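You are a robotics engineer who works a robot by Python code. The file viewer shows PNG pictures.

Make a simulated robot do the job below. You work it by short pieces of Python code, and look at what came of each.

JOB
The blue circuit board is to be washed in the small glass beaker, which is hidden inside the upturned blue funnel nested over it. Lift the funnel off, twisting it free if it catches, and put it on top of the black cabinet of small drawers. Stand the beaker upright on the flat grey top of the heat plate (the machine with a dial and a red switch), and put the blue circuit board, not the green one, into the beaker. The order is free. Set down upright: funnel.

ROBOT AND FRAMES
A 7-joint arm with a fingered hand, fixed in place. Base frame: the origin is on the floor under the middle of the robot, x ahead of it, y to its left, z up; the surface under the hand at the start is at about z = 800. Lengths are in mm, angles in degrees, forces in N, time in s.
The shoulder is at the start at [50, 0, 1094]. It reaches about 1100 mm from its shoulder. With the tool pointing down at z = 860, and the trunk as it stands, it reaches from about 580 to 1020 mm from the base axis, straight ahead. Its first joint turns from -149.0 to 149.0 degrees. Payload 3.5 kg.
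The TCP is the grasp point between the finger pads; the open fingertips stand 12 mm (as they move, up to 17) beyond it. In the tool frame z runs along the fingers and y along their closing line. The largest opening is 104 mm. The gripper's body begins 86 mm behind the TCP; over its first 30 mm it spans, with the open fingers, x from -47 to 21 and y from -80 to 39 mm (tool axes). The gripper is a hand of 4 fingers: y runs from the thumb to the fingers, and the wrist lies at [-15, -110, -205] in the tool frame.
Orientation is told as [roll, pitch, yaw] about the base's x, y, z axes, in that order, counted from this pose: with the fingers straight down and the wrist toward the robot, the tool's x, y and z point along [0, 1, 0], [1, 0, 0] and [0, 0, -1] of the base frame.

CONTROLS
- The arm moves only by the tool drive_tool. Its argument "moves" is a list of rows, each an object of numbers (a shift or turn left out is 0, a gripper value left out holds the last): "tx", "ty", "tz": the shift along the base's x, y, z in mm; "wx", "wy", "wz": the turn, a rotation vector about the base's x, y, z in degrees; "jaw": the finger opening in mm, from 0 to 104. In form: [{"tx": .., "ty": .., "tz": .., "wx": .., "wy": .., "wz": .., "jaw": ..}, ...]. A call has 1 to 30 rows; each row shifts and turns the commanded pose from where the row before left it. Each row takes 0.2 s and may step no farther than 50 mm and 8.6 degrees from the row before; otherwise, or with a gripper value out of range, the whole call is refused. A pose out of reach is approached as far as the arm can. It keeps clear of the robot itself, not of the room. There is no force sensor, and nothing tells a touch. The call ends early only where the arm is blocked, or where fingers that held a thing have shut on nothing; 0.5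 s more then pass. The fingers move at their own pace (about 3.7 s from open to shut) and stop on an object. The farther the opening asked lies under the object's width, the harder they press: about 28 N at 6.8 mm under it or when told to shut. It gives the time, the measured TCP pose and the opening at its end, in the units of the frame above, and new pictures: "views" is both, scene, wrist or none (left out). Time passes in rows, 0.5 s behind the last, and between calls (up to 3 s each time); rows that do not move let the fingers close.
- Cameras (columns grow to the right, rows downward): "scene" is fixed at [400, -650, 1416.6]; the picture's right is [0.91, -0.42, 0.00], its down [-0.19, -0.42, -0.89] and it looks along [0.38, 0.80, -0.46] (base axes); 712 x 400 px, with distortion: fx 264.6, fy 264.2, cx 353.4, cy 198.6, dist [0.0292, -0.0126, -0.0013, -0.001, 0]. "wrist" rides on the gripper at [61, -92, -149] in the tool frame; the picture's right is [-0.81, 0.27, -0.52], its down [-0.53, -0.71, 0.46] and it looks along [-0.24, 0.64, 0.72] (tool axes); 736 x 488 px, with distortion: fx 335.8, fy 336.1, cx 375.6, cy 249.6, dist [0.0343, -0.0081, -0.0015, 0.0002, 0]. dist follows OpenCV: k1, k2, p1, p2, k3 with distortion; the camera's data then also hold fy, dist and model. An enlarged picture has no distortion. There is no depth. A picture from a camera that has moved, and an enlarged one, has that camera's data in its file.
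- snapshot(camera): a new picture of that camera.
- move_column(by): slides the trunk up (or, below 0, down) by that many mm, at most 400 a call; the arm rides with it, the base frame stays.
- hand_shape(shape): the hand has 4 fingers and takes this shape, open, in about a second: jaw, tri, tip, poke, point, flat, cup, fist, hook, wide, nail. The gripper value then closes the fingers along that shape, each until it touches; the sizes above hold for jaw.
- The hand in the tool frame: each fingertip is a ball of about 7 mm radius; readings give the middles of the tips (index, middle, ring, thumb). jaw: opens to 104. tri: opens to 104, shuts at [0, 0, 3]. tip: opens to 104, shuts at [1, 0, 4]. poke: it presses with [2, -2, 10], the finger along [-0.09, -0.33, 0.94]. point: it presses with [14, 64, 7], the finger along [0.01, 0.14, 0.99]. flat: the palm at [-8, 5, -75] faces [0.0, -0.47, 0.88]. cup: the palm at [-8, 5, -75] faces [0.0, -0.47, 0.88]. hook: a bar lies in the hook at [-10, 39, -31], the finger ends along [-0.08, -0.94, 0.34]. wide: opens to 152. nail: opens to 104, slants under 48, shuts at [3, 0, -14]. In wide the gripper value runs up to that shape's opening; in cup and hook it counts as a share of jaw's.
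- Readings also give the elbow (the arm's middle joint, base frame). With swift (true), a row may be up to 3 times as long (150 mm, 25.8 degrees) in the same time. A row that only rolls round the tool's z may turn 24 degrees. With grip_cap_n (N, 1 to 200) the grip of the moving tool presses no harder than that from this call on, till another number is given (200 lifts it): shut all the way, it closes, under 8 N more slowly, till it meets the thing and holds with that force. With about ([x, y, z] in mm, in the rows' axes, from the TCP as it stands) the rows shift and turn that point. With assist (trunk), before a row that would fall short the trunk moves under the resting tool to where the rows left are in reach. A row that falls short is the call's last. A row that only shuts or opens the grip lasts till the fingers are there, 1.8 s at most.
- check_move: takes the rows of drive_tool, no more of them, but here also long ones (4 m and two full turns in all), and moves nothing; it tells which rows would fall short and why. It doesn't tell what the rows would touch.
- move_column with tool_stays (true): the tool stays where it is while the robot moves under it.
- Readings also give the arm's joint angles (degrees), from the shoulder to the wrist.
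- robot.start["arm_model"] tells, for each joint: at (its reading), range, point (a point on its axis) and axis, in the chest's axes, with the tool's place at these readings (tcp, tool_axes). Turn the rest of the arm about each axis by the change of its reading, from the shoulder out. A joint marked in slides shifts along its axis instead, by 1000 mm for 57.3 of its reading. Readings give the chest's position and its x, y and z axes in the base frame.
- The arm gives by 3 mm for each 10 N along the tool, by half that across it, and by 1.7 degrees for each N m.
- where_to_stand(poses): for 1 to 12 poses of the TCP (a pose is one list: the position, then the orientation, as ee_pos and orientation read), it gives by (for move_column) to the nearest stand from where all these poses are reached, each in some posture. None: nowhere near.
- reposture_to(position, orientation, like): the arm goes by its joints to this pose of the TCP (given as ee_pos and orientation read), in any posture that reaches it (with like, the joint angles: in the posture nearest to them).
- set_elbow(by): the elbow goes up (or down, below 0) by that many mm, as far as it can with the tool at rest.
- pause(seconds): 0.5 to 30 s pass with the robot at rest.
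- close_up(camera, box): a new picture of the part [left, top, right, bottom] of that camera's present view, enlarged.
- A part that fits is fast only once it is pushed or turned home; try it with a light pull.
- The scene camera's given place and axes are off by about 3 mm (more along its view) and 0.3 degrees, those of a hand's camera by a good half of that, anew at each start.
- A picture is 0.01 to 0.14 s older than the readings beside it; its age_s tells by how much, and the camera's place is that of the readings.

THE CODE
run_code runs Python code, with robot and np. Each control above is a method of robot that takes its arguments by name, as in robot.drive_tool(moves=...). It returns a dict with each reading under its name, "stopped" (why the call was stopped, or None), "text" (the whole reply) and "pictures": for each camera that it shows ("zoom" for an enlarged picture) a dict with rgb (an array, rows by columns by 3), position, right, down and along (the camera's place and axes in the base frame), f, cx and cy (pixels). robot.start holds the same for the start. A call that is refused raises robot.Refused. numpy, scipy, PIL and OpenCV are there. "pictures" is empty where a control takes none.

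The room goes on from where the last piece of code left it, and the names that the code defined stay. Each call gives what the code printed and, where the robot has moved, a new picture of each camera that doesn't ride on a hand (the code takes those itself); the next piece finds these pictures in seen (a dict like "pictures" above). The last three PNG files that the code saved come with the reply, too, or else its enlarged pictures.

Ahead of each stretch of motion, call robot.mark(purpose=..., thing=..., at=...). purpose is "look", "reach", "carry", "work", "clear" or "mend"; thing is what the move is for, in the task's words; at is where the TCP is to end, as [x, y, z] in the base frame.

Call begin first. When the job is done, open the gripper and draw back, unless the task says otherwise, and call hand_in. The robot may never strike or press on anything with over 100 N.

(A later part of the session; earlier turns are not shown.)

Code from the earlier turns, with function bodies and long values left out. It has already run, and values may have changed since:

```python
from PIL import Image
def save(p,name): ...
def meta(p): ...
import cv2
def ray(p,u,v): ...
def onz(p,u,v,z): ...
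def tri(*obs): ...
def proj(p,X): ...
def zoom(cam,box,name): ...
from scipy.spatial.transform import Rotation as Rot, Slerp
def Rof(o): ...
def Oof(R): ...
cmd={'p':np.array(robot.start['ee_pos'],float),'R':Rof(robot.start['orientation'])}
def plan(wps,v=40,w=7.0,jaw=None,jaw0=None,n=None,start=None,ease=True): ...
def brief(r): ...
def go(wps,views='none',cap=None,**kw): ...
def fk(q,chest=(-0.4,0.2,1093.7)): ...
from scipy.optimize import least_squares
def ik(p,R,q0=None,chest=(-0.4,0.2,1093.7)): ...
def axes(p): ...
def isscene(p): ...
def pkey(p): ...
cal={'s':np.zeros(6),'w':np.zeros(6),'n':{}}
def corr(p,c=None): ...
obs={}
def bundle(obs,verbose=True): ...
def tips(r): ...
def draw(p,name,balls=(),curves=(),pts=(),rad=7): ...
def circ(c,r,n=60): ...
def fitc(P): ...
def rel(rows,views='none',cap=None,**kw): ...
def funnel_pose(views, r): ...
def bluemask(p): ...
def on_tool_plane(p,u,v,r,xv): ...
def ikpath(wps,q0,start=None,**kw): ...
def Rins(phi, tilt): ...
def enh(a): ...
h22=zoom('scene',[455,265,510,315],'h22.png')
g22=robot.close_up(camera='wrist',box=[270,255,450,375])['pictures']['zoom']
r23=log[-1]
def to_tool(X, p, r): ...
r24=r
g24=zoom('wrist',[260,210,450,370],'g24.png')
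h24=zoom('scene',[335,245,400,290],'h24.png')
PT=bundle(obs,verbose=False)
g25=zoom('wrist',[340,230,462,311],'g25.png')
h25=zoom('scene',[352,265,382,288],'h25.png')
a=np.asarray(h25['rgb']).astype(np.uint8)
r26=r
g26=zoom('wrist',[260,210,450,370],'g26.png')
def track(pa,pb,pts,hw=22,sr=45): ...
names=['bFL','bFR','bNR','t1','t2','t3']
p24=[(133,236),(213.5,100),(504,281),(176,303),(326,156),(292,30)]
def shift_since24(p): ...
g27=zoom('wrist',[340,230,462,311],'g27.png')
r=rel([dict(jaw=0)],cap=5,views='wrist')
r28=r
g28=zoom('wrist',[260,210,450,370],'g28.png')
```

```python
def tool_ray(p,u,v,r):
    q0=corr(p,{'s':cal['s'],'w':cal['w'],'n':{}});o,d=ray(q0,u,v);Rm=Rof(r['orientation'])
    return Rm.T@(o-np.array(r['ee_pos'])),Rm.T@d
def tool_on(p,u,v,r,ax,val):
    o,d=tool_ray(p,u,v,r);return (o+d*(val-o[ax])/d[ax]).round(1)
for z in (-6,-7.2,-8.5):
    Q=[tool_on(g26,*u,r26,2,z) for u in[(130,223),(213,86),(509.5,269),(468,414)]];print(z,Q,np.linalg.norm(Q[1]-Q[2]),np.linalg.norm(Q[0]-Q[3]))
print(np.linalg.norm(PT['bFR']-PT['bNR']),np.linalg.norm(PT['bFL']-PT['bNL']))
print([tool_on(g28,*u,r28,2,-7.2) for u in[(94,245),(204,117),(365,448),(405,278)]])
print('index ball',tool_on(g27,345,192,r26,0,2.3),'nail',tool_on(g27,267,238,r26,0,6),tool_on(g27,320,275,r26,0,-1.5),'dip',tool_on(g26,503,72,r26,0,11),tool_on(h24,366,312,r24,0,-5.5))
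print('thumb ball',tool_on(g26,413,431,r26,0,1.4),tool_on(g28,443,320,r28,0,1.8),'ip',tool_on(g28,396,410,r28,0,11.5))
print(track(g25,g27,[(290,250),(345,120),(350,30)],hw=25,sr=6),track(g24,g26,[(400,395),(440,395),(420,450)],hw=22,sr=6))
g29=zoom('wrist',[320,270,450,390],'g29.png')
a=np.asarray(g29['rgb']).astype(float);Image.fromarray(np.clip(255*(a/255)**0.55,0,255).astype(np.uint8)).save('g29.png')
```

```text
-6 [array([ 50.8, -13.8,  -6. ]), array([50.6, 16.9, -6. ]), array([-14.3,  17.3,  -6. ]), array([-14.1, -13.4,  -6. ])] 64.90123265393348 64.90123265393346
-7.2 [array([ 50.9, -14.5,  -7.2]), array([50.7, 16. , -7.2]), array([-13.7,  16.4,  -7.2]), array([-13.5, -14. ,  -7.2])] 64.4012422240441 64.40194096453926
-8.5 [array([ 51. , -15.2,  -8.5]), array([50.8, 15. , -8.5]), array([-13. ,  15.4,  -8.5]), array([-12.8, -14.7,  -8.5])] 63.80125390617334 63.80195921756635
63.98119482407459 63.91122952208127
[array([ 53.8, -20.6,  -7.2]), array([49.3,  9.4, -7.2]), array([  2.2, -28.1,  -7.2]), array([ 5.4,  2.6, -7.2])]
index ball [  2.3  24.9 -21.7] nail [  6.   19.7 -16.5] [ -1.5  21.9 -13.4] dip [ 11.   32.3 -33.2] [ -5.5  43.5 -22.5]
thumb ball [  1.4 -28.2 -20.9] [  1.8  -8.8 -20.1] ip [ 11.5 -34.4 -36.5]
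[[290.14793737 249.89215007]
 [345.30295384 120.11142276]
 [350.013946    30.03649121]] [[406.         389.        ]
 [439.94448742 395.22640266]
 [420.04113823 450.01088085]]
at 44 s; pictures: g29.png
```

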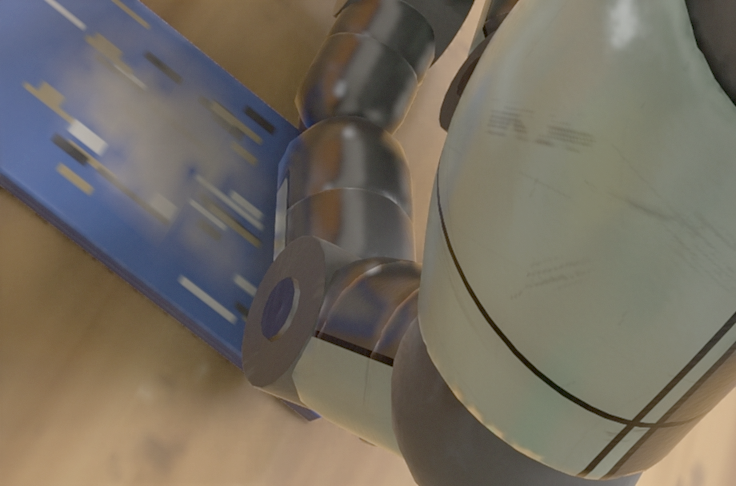

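```python
robot.mark(purpose='mend',thing='blue circuit board',at=[698,-67,793])
p1=cmd['p']+cmd['R']@np.array([-1.1,-13.2,0]);o1=[0.2,-1.2,-89.1]
print(cmd['p'],Oof(cmd['R']),p1)
rowsA,_,pp,_=plan([(p1+[0,0,6],o1)],n=6,start={'p':cmd['p']+[0,0,6],'R':cmd['R']})
r=rel([dict(tz=6,jaw=41)]+rowsA+[dict(tz=-1.5),dict(tz=-3.5),dict(tz=-3),dict(tz=-1.5)],views='wrist');r30=r
g30=zoom('wrist',[260,210,450,370],'g30.png')
g31=zoom('wrist',[340,230,462,311],'g31.png')
h30=zoom('scene',[335,245,400,290],'h30.png');print(cmd['p'],tips(r))
```

```text
[700.6735721  -80.24589885 797.3       ] [  0.    0.  -80.6] [697.43244002 -67.40280487 797.3       ]
{'stopped': None, 'clock': 47.2, 'ee_pos': [697.0, -67.3, 793.5], 'orientation': [-0.1, -1.0, -88.7], 'width': 41.4, 'fingertips': [[1.0, 28.0, -13.7], [-9.4, -3.1, -47.5], [-25.2, -7.6, -55.8], [2.5, -28.7, -15.0]], 'joint angles': [-4.2, 71.6, 7.6, 7.6, -39.0, -77.4, 103.8], 'chest position': [0.9, -0.4, 1205.9]}
[697.43244002 -67.40280487 793.8       ] [[698.65337072 -95.02629424 807.68481488]
 [687.5961815  -63.58358877 840.95499431]
 [671.70938009 -59.29826428 849.2027537 ]
 [698.86856111 -38.29280275 807.99244586]]
at 47 s; pictures: scene, g30.png, g31.png, h30.png
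```

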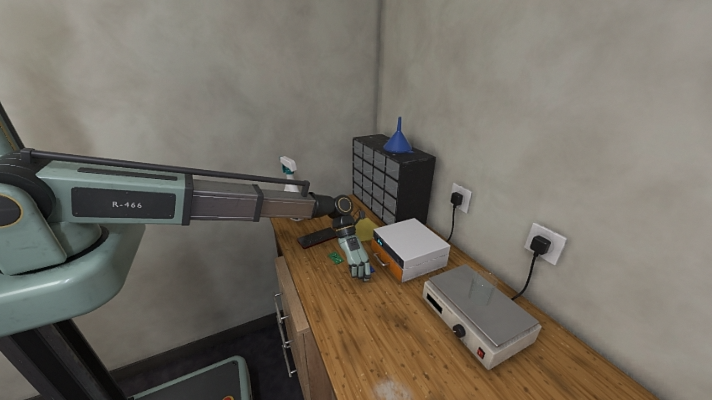

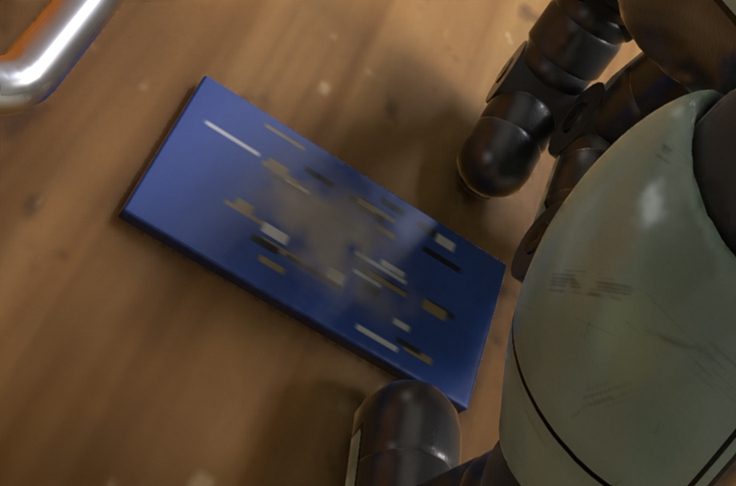

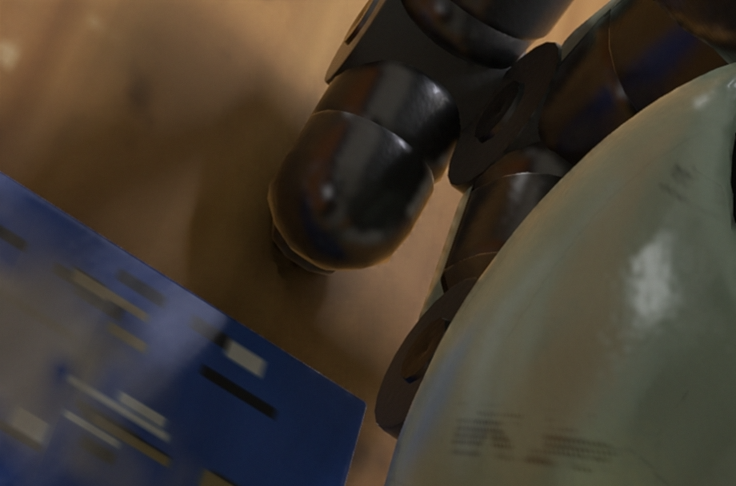

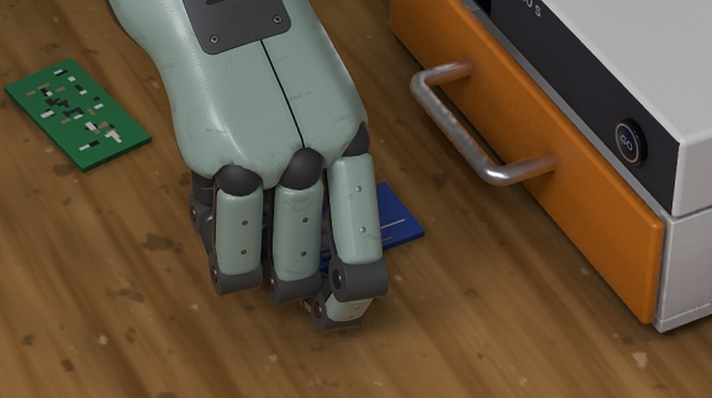

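```python
def gam(p,box,k=4):
    a=np.asarray(p['rgb']).astype(float)[box[1]:box[3],box[0]:box[2]]
    return cv2.resize(np.clip(255*(a/140)**0.7,0,255).astype(np.uint8),None,fx=k,fy=k,interpolation=cv2.INTER_CUBIC)
Image.fromarray(np.hstack([gam(p,(220,170,380,350),3) for p in(g25,g27,g31)])).save('cmp.png')
for z in (-9,-10.5,-12):
    Q=[tool_on(g30,*u,r30,2,z) for u in[(122,211),(205,75),(506,264),(467,407)]];print(z,Q,np.linalg.norm(Q[1]-Q[2]),np.linalg.norm(Q[0]-Q[3]))
for rr_ in (r23,r24,r26,r28,r30): print(fk(rr_['joint angles'],rr_['chest position'])[0].round(1),rr_['ee_pos'])
```

```text
-9 [array([ 54.4, -15. ,  -9. ]), array([54.2, 15.1, -9. ]), array([-10.5,  14.7,  -9. ]), array([-10.7, -14.9,  -9. ])] 64.70123646422842 65.1000768048702
-10.5 [array([ 54.5, -15.8, -10.5]), array([ 54.3,  14. , -10.5]), array([ -9.7,  13.6, -10.5]), array([ -9.9, -15.7, -10.5])] 64.0012499877932 64.40007763970476
-12 [array([ 54.5, -16.6, -12. ]), array([ 54.4,  12.9, -12. ]), array([ -9. ,  12.5, -12. ]), array([ -9.2, -16.5, -12. ])] 63.401261817096355 63.70007849288728
[698.1 -80.1 836.2] [696.8, -78.5, 837.0]
[702.  -80.8 798.8] [701.3, -79.5, 799.3]
[700.7 -80.7 795.4] [700.9, -79.9, 796.9]
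[700.7 -80.7 795.4] [700.9, -80.0, 796.8]
[697.8 -68.  792.9] [697.0, -67.3, 793.5]
at 47 s; pictures: cmp.png
```

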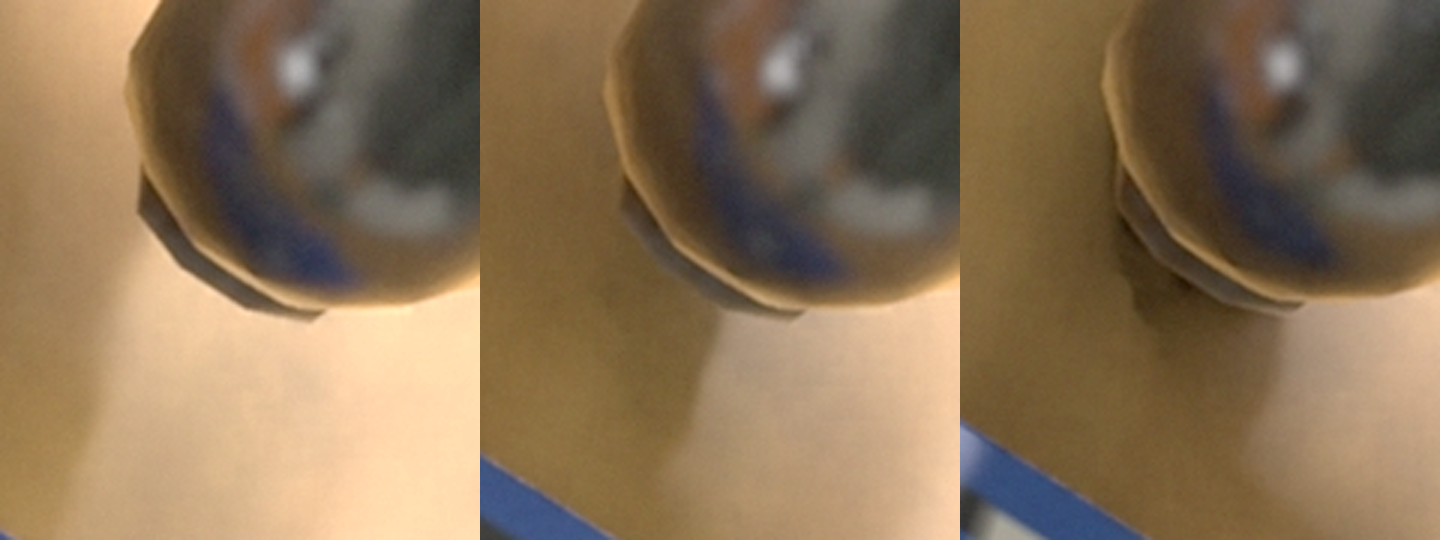

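```python
robot.mark(purpose='reach',thing='blue circuit board',at=[697,-67,793])
r=rel([dict(tz=-1.0),dict(jaw=0)],cap=5,views='wrist');r32=r
g32=zoom('wrist',[260,210,450,370],'g32.png')
h32=zoom('scene',[335,245,400,290],'h32.png');print(cmd['p'],tips(r))
```

```text
{'stopped': None, 'clock': 49.2, 'ee_pos': [697.4, -67.0, 793.5], 'orientation': [-0.1, -1.0, -88.7], 'width': 24.6, 'fingertips': [[2.9, 19.2, -12.7], [-9.0, -2.9, -53.7], [-24.8, -6.7, -62.3], [1.9, -22.1, -15.6]], 'joint angles': [-4.2, 71.6, 7.6, 7.6, -39.0, -77.4, 103.8], 'chest position': [0.7, -0.2, 1205.9]}
[697.43244002 -67.40280487 792.8       ] [[700.75191304 -85.90433869 806.52807191]
 [688.40897836 -63.3660217  847.15683304]
 [672.53846034 -59.7751642  855.71676296]
 [698.819239   -44.59320064 808.70858649]]
at 49 s; pictures: scene, g32.png, h32.png
```

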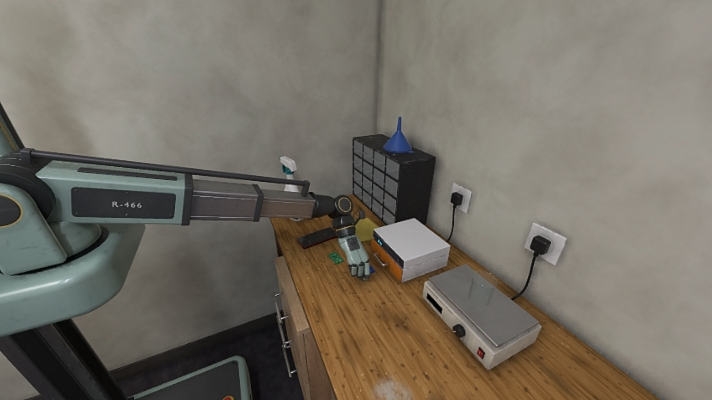

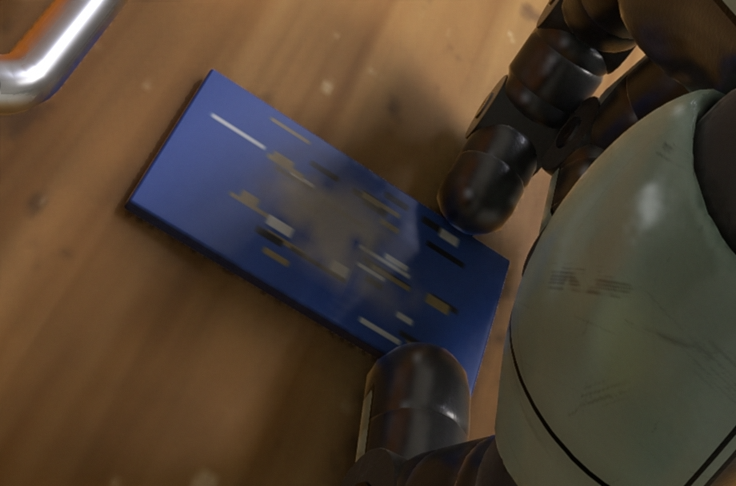

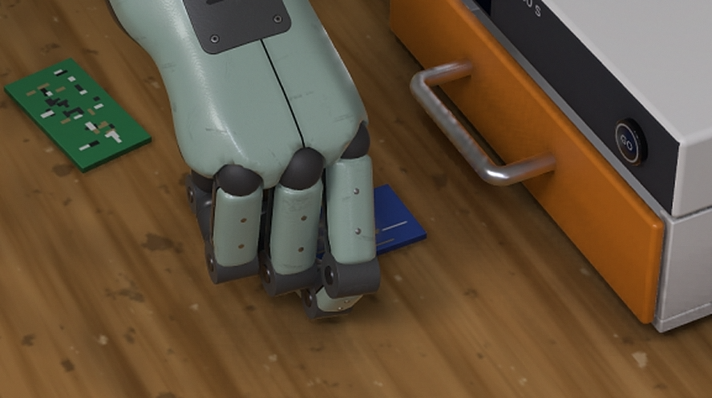

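```python
robot.mark(purpose='carry',thing='blue circuit board',at=[900,-350,955])
r=rel([dict(tz=4),dict(tz=8),dict(tz=8),dict(tz=8),dict(tz=8)],views='wrist');r33=r
g33=zoom('wrist',[260,210,450,370],'g33.png')
h33=zoom('scene',[335,240,400,290],'h33.png')
```

```text
{'stopped': None, 'clock': 50.7, 'ee_pos': [696.8, -68.3, 827.1], 'orientation': [-0.2, -1.0, -88.7], 'width': 23.8, 'fingertips': [[2.9, 19.2, -12.7], [-9.1, -2.7, -56.5], [-25.7, -4.4, -64.6], [2.1, -22.0, -13.7]], 'joint angles': [-4.1, 74.4, 7.3, 7.3, -38.7, -79.6, 102.0], 'chest position': [1.0, -0.4, 1205.8]}
at 51 s; pictures: scene, g33.png, h33.png
```

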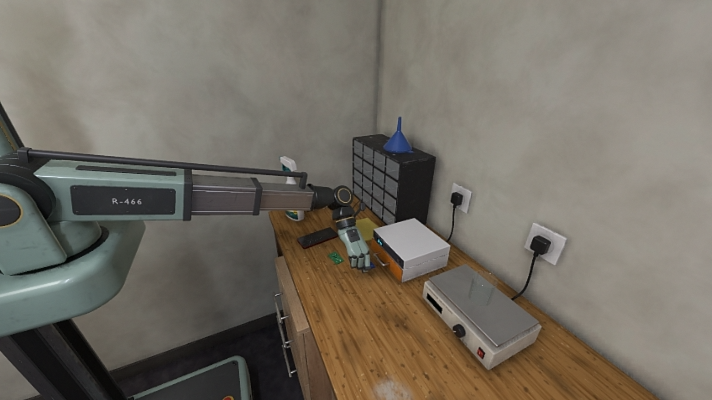

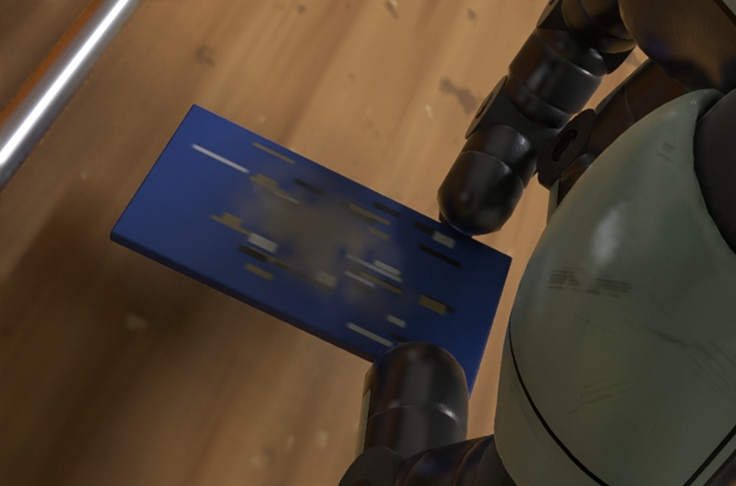

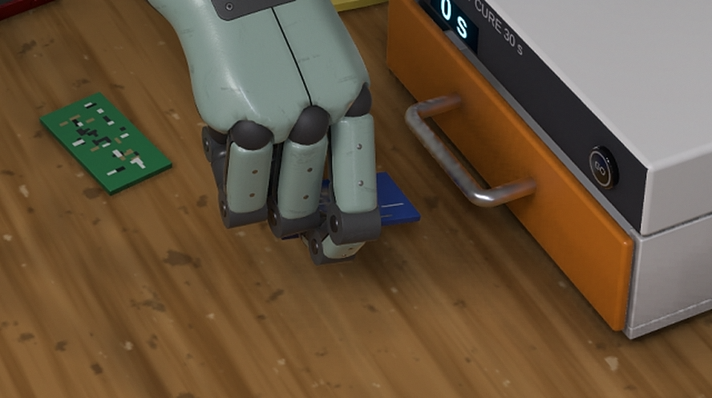

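```python
L,W=64.0,30.0
BC={'FL':[L/2,-W/2,0],'FR':[L/2,W/2,0],'NR':[-L/2,W/2,0],'NL':[-L/2,-W/2,0]}
def board_fit(r,corners,edges=(),x0=(21,0,-10,0,0,0)):
    def f(x):
        Rb=Rot.from_rotvec(x[3:],degrees=True);res=[]
        for p,k,u,w in corners:
            o,d=tool_ray(p,*u,r);res+=list(w*np.cross(x[:3]+Rb.apply(BC[k])-o,d))
        for p,k1,k2,u in edges:
            o,d=tool_ray(p,*u,r);A=x[:3]+Rb.apply(BC[k1]);B_=x[:3]+Rb.apply(BC[k2]);n=np.cross(B_-A,d);res.append((A-o)@n/np.linalg.norm(n))
        return res
    s=least_squares(f,x0);return s.x,np.abs(s.fun).max()
xb,e=board_fit(r33,[(g33,'FL',(110,234),1),(g33,'FR',(193.5,103),1),(g33,'NR',(512,258),1),(h33,'FL',(386,172),.2),(h33,'FR',(421,216),.2)],[(g33,'NR','NL',(470,390))])
print(xb.round(1),e)
print(board_fit(r32,[(g32,'FL',(127,202),1),(g32,'FR',(211.5,69),1),(g32,'NR',(510,261),1),(h32,'FL',(387,184),.2),(h32,'FR',(427,234),.2)],[(g32,'NR','NL',(472,387))])[0].round(1))
rim22=[(276,78),(285,55),(310,44),(350,42),(400,53),(445,82),(473,115),(482,145),(470,168),(435,181),(390,177),(340,158),(300,128),(282,103)]
for z in (940,943,946): print(z,fitc([onz(corr(h22),*u,z) for u in rim22]))
print(fitc([onz(corr(h22),*u,880) for u in [(243,240),(252,268),(280,299),(320,321),(360,329),(395,323),(412,307)]]))
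Bk=np.array([899.5,-349.5,878.5])
draw(g22,'g22.png',curves=[circ(Bk+[0,0,2],26),circ(Bk+[0,0,65],28.9)])
draw(h22,'h22.png',curves=[circ(Bk+[0,0,2],26),circ(Bk+[0,0,65],28.9)])
```

```text
[ 21.7   0.1  -4.7  -0.6 -12.3   1.7] 0.15907291754193695
[ 22.2   0.  -10.7   0.4  -0.4   1.3]
940 (array([ 906.2, -345.5]), np.float64(29.6), np.float64(1.1))
943 (array([ 903. , -347.4]), np.float64(29.4), np.float64(1.1))
946 (array([ 899.8, -349.4]), np.float64(29.2), np.float64(1.1))
(array([ 898.7, -349.6]), np.float64(25.6), np.float64(0.2))
at 51 s; pictures: g22.png, h22.png
```

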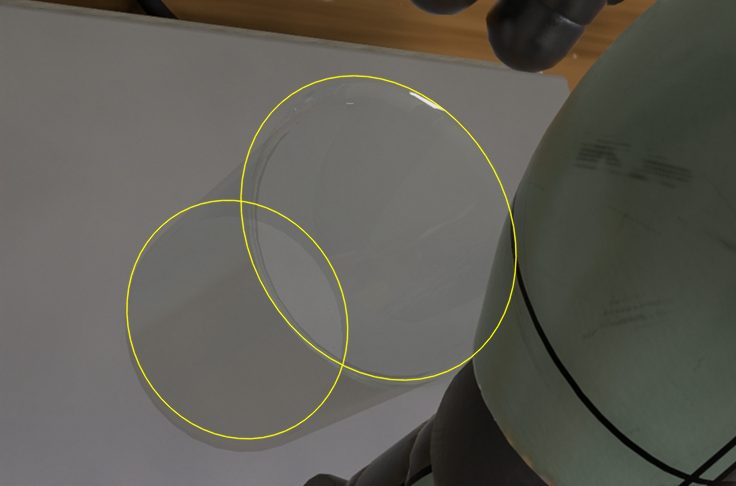

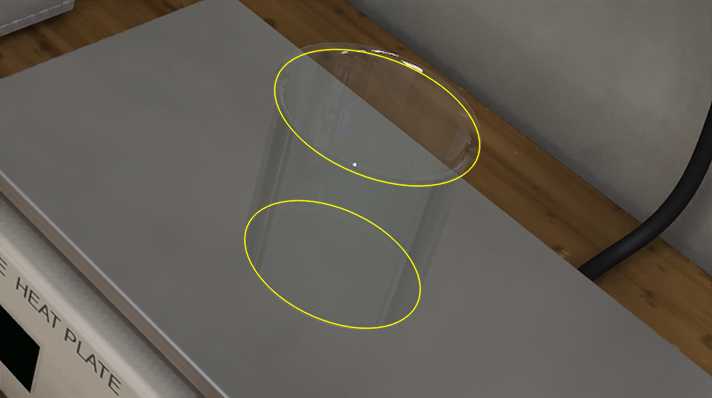

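```python
Ri=Rins(-80,18);Rb=Rot.from_rotvec(xb[3:],degrees=True)
pin=xb[:3]+Rb.apply([-10,0,1.3])
pa=np.array([898.7+1,-349,0])-Ri@pin;pa[2]=1014
sl=Slerp([0,1],Rot.from_matrix([cmd['R'],Ri]))
wps=[([700,-85,895],sl(0.06).as_matrix()),([765,-205,1000],sl(0.52).as_matrix()),([865,-320,1028],sl(0.92).as_matrix()),(pa,Ri)]
print(pa,ikpath(wps,r33['joint angles'],v=30,w=6.5))
rows,_,pp,rr=plan(wps,v=30,w=6.5)
def boxd(P,a,b): return np.linalg.norm(np.maximum(0,np.maximum(np.array(a)-P,P-np.array(b))),axis=1).min().round(0)
for n,t in(('cam',[61,-92,-149]),('wrist',[-15,-110,-205]),('end',[54,-15,2]),('end2',[54,15,2]),('knuckle',[24,50,-50])):
    P=pp+rr.apply(t);print(n,'uv',boxd(P,[788,-165,800],[985,30,890]),'handle',boxd(P,[760,-105,825],[790,-30,842]),'plate',boxd(P,[800,-470,800],[980,-225,879]),'beaker',boxd(P,[869,-379,878],[929,-319,946]))
print(len(rows),robot.check_move(moves=rows)['text'])
```

```text
[ 901.41915608 -357.74453553 1014.        ] [[ 697.   -67.   829.    -4.3   74.4    7.3    7.3  -38.9  -79.7  102.5    1. ]
 [ 698.   -70.   842.    -4.3   75.5    7.2    7.2  -39.5  -80.5  100.9    1. ]
 [ 698.   -76.   868.    -4.1   77.5    7.1    7.1  -40.6  -82.    97.6    1. ]
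 [ 700.   -84.   893.    -3.8   79.5    7.     7.   -42.1  -83.1   93.6    1. ]
 [ 703.   -95.   912.    -3.7   80.6    7.     7.   -45.2  -83.4   87.9    1. ]
 [ 707.  -107.   929.    -3.4   81.4    7.     7.   -48.5  -82.9   81.9    1. ]
 [ 714.  -121.   945.    -3.    82.2    7.1    7.1  -51.7  -81.8   75.9    1. ]
 [ 722.  -136.   959.    -2.3   82.7    7.2    7.2  -54.8  -80.1   70.     1. ]
 [ 732.  -152.   971.    -1.6   83.1    7.3    7.3  -57.7  -77.9   64.3    1. ]
 [ 741.  -169.   982.    -0.7   83.3    7.4    7.4  -60.4  -75.1   58.7    1. ]
 [ 752.  -185.   991.     0.3   83.4    7.4    7.4  -63.   -71.9   53.4    1. ]
 [ 762.  -201.   998.     1.3   83.3    7.5    7.5  -65.4  -68.4   48.3    1. ]
 [ 773.  -216.  1004.     2.4   83.1    7.6    7.6  -67.6  -64.6   43.3    1. ]
 [ 784.  -231.  1010.     3.6   83.     7.7    7.7  -69.6  -60.6   38.4    1. ]
 [ 797.  -247.  1015.     4.8   82.8    7.8    7.8  -71.4  -56.3   33.4    1. ]
 [ 811.  -262.  1020.     6.2   82.7    8.     8.   -72.9  -51.7   28.5    1. ]
 [ 826.  -278.  1024.     7.7   82.6    8.2    8.2  -74.2  -47.    23.4    1. ]
 [ 842.  -295.  1027.     9.3   82.4    8.4    8.4  -75.1  -42.1   18.1    1. ]
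 [ 858.  -313.  1028.    11.    82.2    8.7    8.7  -75.5  -37.    12.6    1. ]
 [ 876.  -332.  1026.    12.7   81.9    9.1    9.1  -75.6  -32.2    7.6    1. ]
 [ 893.  -349.  1018.    14.2   81.3    9.6    9.6  -75.9  -28.5    4.3    1. ]
 [ 901.  -358.  1014.    14.9   81.     9.8    9.8  -76.   -26.7    2.5    1. ]]
cam uv 92.0 handle 146.0 plate 125.0 beaker 146.0
wrist uv 179.0 handle 219.0 plate 219.0 beaker 223.0
end uv 36.0 handle 9.0 plate 83.0 beaker 16.0
end2 uv 33.0 handle 8.0 plate 83.0 beaker 16.0
knuckle uv 65.0 handle 55.0 plate 128.0 beaker 66.0
21 every row is in reach
fingertips at the last pose, as now bent (base frame): [[916.0, -342.0, 1015.0], [888.0, -308.0, 1039.0], [886.0, -307.0, 1056.0], [876.0, -348.0, 1015.0]]
at 51 s; pictures: scene
```

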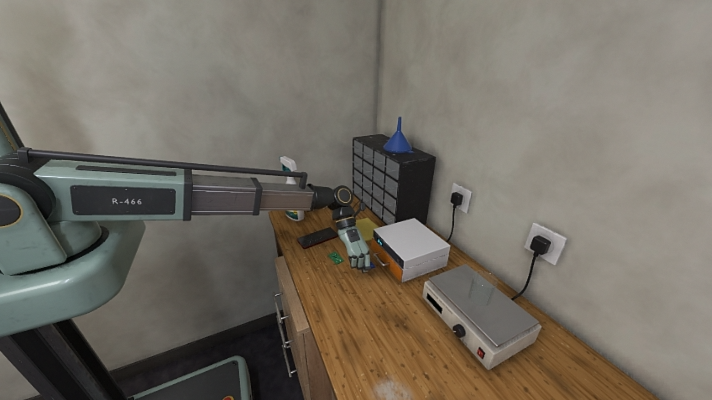

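```python
wps[0]=([697,-85,895],wps[0][1])
r=go(wps,v=30,w=6.5,views='wrist');r34=r;save(r['pictures']['wrist'],'w34.png')
g34=zoom('wrist',[150,170,450,370],'g34.png')
h34=zoom('scene',[445,225,535,315],'h34.png')
```

```text
{'stopped': None, 'clock': 55.4, 'ee_pos': [901.1, -357.4, 1012.1], 'orientation': [-72.2, -0.2, 10.0], 'width': 23.7, 'fingertips': [[2.1, 18.9, -12.9], [-9.0, -1.9, -57.2], [-24.7, -4.5, -64.0], [2.1, -22.0, -13.7]], 'joint angles': [14.9, 80.8, 9.8, 9.8, -77.0, -26.7, 3.5], 'chest position': [1.2, -0.8, 1205.8]}
at 55 s; pictures: scene, w34.png, g34.png, h34.png
```

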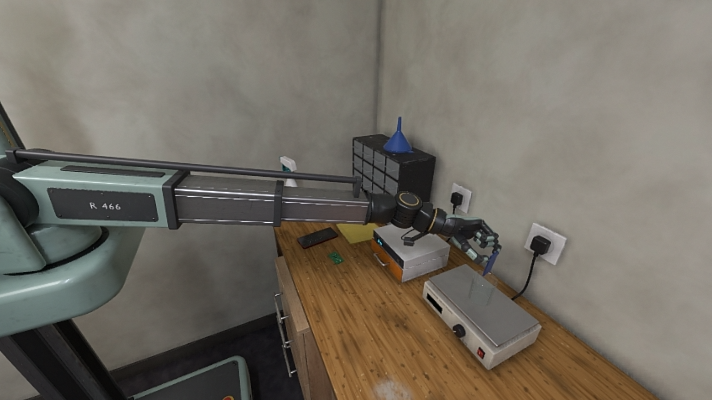

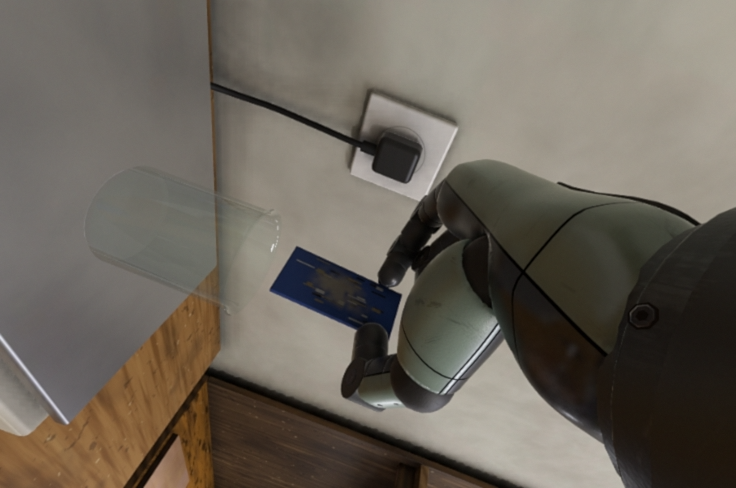

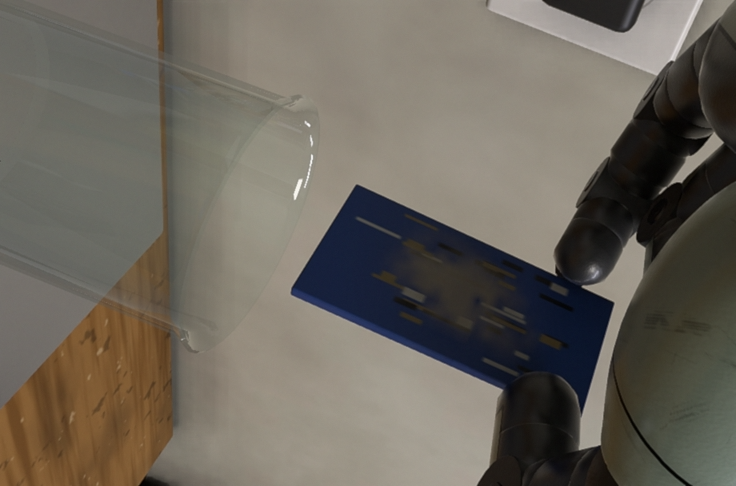

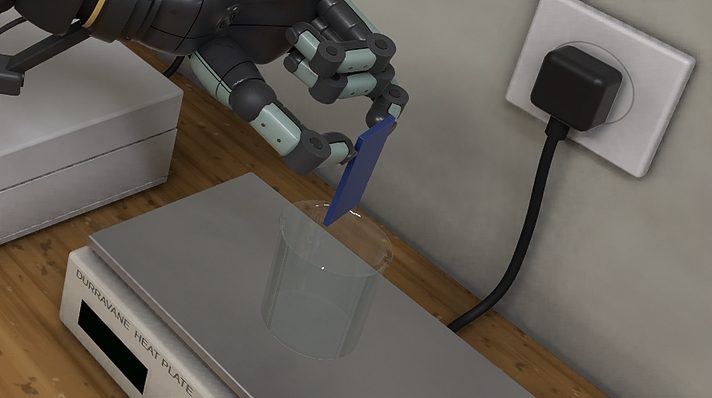

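```python
xb2,e=board_fit(r34,[(g34,'FL',(295,287),1),(g34,'FR',(357,184),1),(g34,'NR',(615,303),1)],[(g34,'NR','NL',(583,410)),(g34,'FL','NL',(505,384))],x0=xb);print(xb2.round(1),e)
Rm=Rof(r34['orientation']);T=np.array(r34['ee_pos'])
BW=[T+Rm@(xb2[:3]+Rot.from_rotvec(xb2[3:],degrees=True).apply(BC[k])) for k in BC];print(np.round(BW,1))
rim34=[(302,96),(318,115),(316,165),(293,235),(255,300),(220,341),(197,352),(186,335),(190,290),(208,220),(240,155),(275,108)]
def rimfit(views):
    def f(x):
        C=circ(x[:3],x[3],720);res=[]
        for p,pts in views:
            q=corr(p);uv=proj(q,C);sc=((x[:3]-q['position'])@q['along'])/q['f']
            for u in pts:
                i=np.argmin(((uv-u)**2).sum(1));t=uv[(i+1)%720]-uv[i-1];t/=np.linalg.norm(t);dd=np.array(u)-uv[i];res.append((dd[0]*t[1]-dd[1]*t[0])*sc)
        return res
    s=least_squares(f,[899,-349,945,29],loss='soft_l1');return s.x.round(1),np.abs(s.fun).max().round(1)
rf=rimfit([(g34,rim34),(h22,rim22)]);print(rf)
print('thumb joint',tri((corr(g34),507,462),(corr(h34),300,172)))
draw(g34,'g34.png',curves=[circ(rf[0][:3],rf[0][3]),BW]);draw(h34,'h34.png',curves=[circ(rf[0][:3],rf[0][3]),BW],balls=tips(r34)[[0,3]])
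h35=zoom('scene',[380,190,520,290],'h35.png');draw(h35,'h35.png',pts=[T+Rm@[61,-92,-149]])
```

```text
[ 21.7   0.2  -5.1   1.2 -12.4   0.7] 0.24152954288703654
[[ 884.4 -345.3  961. ]
 [ 914.1 -340.8  961.3]
 [ 914.3 -346.8 1025.1]
 [ 884.6 -351.4 1024.7]]
(array([ 900.4, -349.1,  945.5,   29.3]), np.float64(1.0))
thumb joint (array([ 861.4, -344.5, 1008.2]), [4.7, 4.7])
at 55 s; pictures: g34.png, h34.png, h35.png
```

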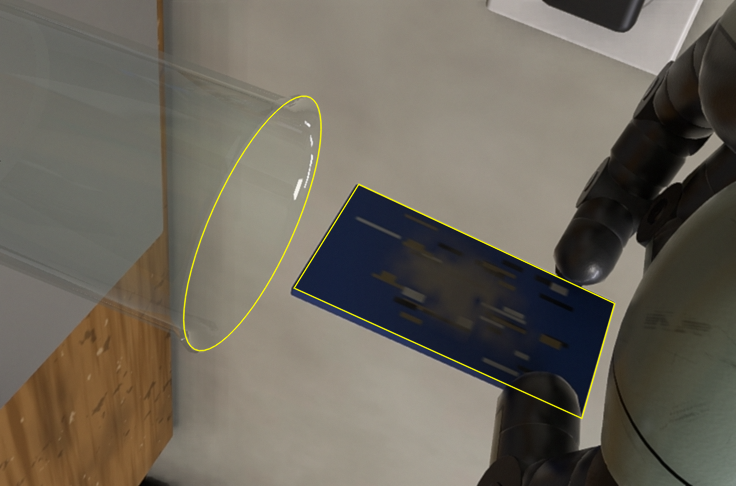

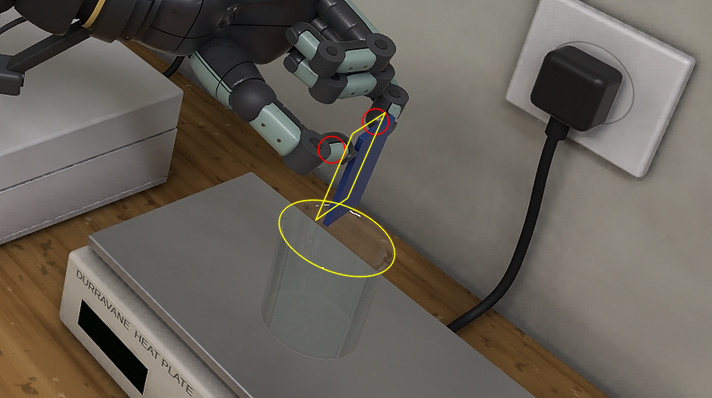

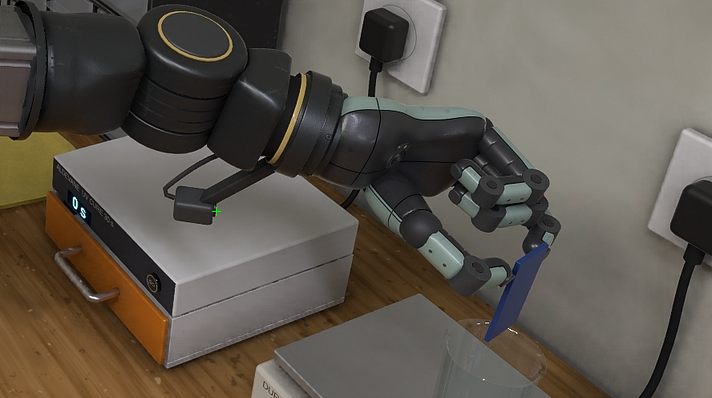

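```python
robot.mark(purpose='carry',thing='blue circuit board',at=[901,-360,957])
r=go([(cmd['p']+[-0.5,-2,-55.5],None)],v=14,views='wrist');r36=r
g36=zoom('wrist',[170,190,470,390],'g36.png')
h36=zoom('scene',[450,245,520,315],'h36.png')
```

```text
{'stopped': None, 'clock': 57.1, 'ee_pos': [901.5, -359.1, 957.2], 'orientation': [-72.3, -0.2, 10.0], 'width': 23.7, 'fingertips': [[2.1, 18.9, -12.9], [-9.0, -1.9, -57.2], [-24.7, -4.5, -64.0], [2.1, -22.0, -13.7]], 'joint angles': [15.0, 76.7, 10.2, 10.2, -85.3, -25.9, 12.7], 'chest position': [1.2, -0.8, 1205.8]}
at 57 s; pictures: scene, g36.png, h36.png
```

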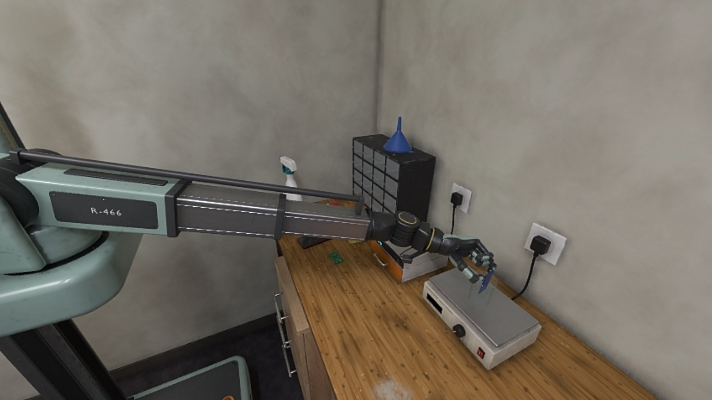

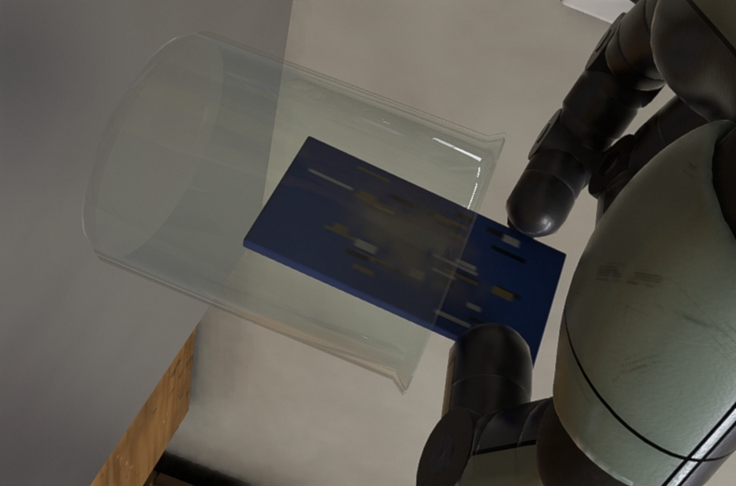

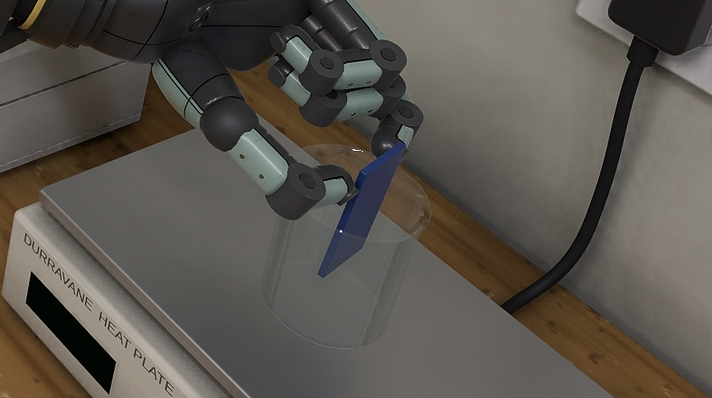

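```python
robot.mark(purpose='clear',thing='blue circuit board',at=[830,-290,1080])
p0=cmd['p']+[0,0,-3]
rows,_,pp,_=plan([(p0+[-3,4,40],None),([830,-290,1080],Rins(-82,30))],v=30,start={'p':p0,'R':cmd['R']})
for i,w_ in enumerate(rows): w_['jaw']=44 if i<2 else 90
rows=[dict(tz=-3),dict(jaw=44)]+rows
ck=robot.check_move(moves=rows)['text'];print(ck,pp.round(0))
if ck.startswith('every'):
    r=rel(rows,views='wrist');save(r['pictures']['wrist'],'w37.png')
    h37=zoom('scene',[455,265,510,315],'h37.png')
    z37=zoom('scene',[260,105,560,380],'z37.png')
```

```text
every row is in reach
fingertips at the last pose, as now bent (base frame): [[846.0, -276.0, 1083.0], [820.0, -247.0, 1115.0], [819.0, -249.0, 1133.0], [805.0, -281.0, 1084.0]] [[ 901. -360.  956.]
 [ 901. -359.  967.]
 [ 899. -357.  988.]
 [ 895. -352. 1009.]
 [ 886. -343. 1030.]
 [ 873. -331. 1048.]
 [ 855. -314. 1064.]
 [ 839. -299. 1075.]
 [ 830. -290. 1080.]]
{'stopped': None, 'clock': 60.4, 'ee_pos': [828.2, -289.9, 1079.8], 'orientation': [-60.0, 0.1, 8.0], 'width': 89.2, 'fingertips': [[0.6, 51.4, 4.0], [-9.1, -2.3, -46.9], [-24.9, -6.8, -55.1], [0.2, -53.5, 3.0]], 'joint angles': [12.0, 89.0, 7.4, 7.4, -49.0, -36.1, -15.5], 'chest position': [1.1, -0.7, 1205.8]}
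at 60 s; pictures: scene, w37.png, h37.png, z37.png
```

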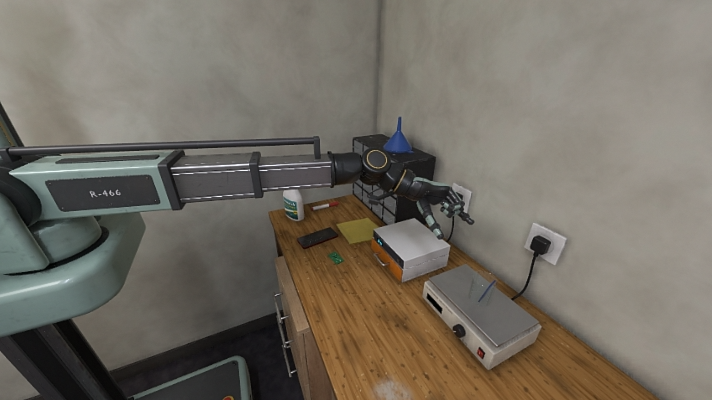

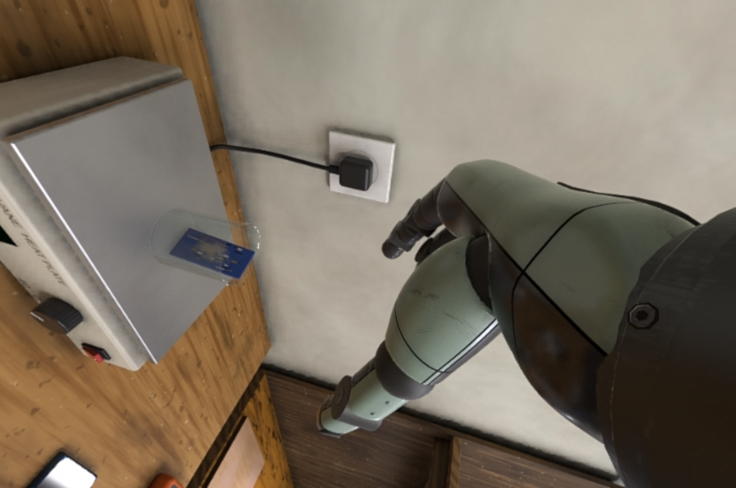

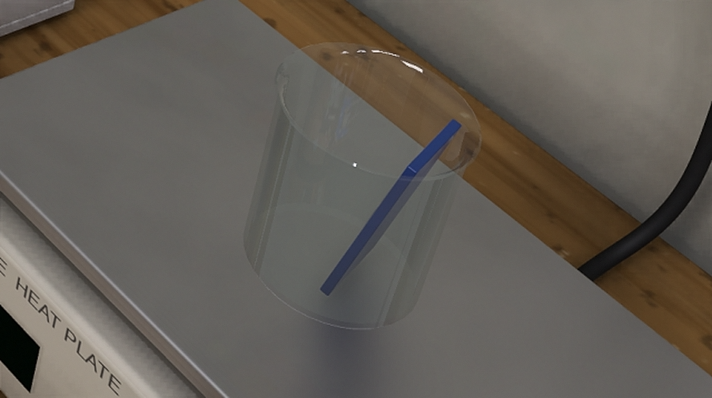

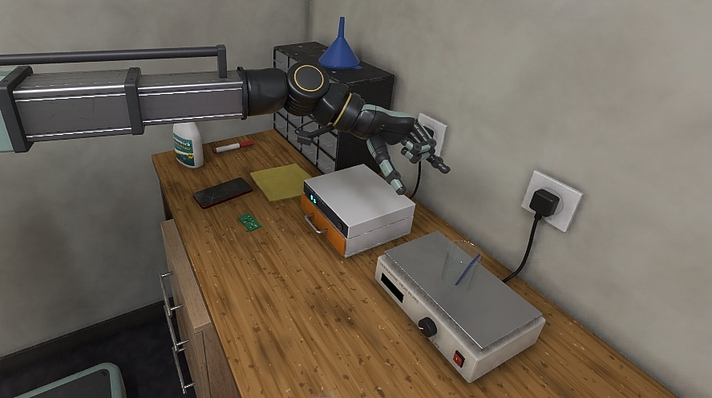

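Request:
hand_in()

```text
Handed in.
```

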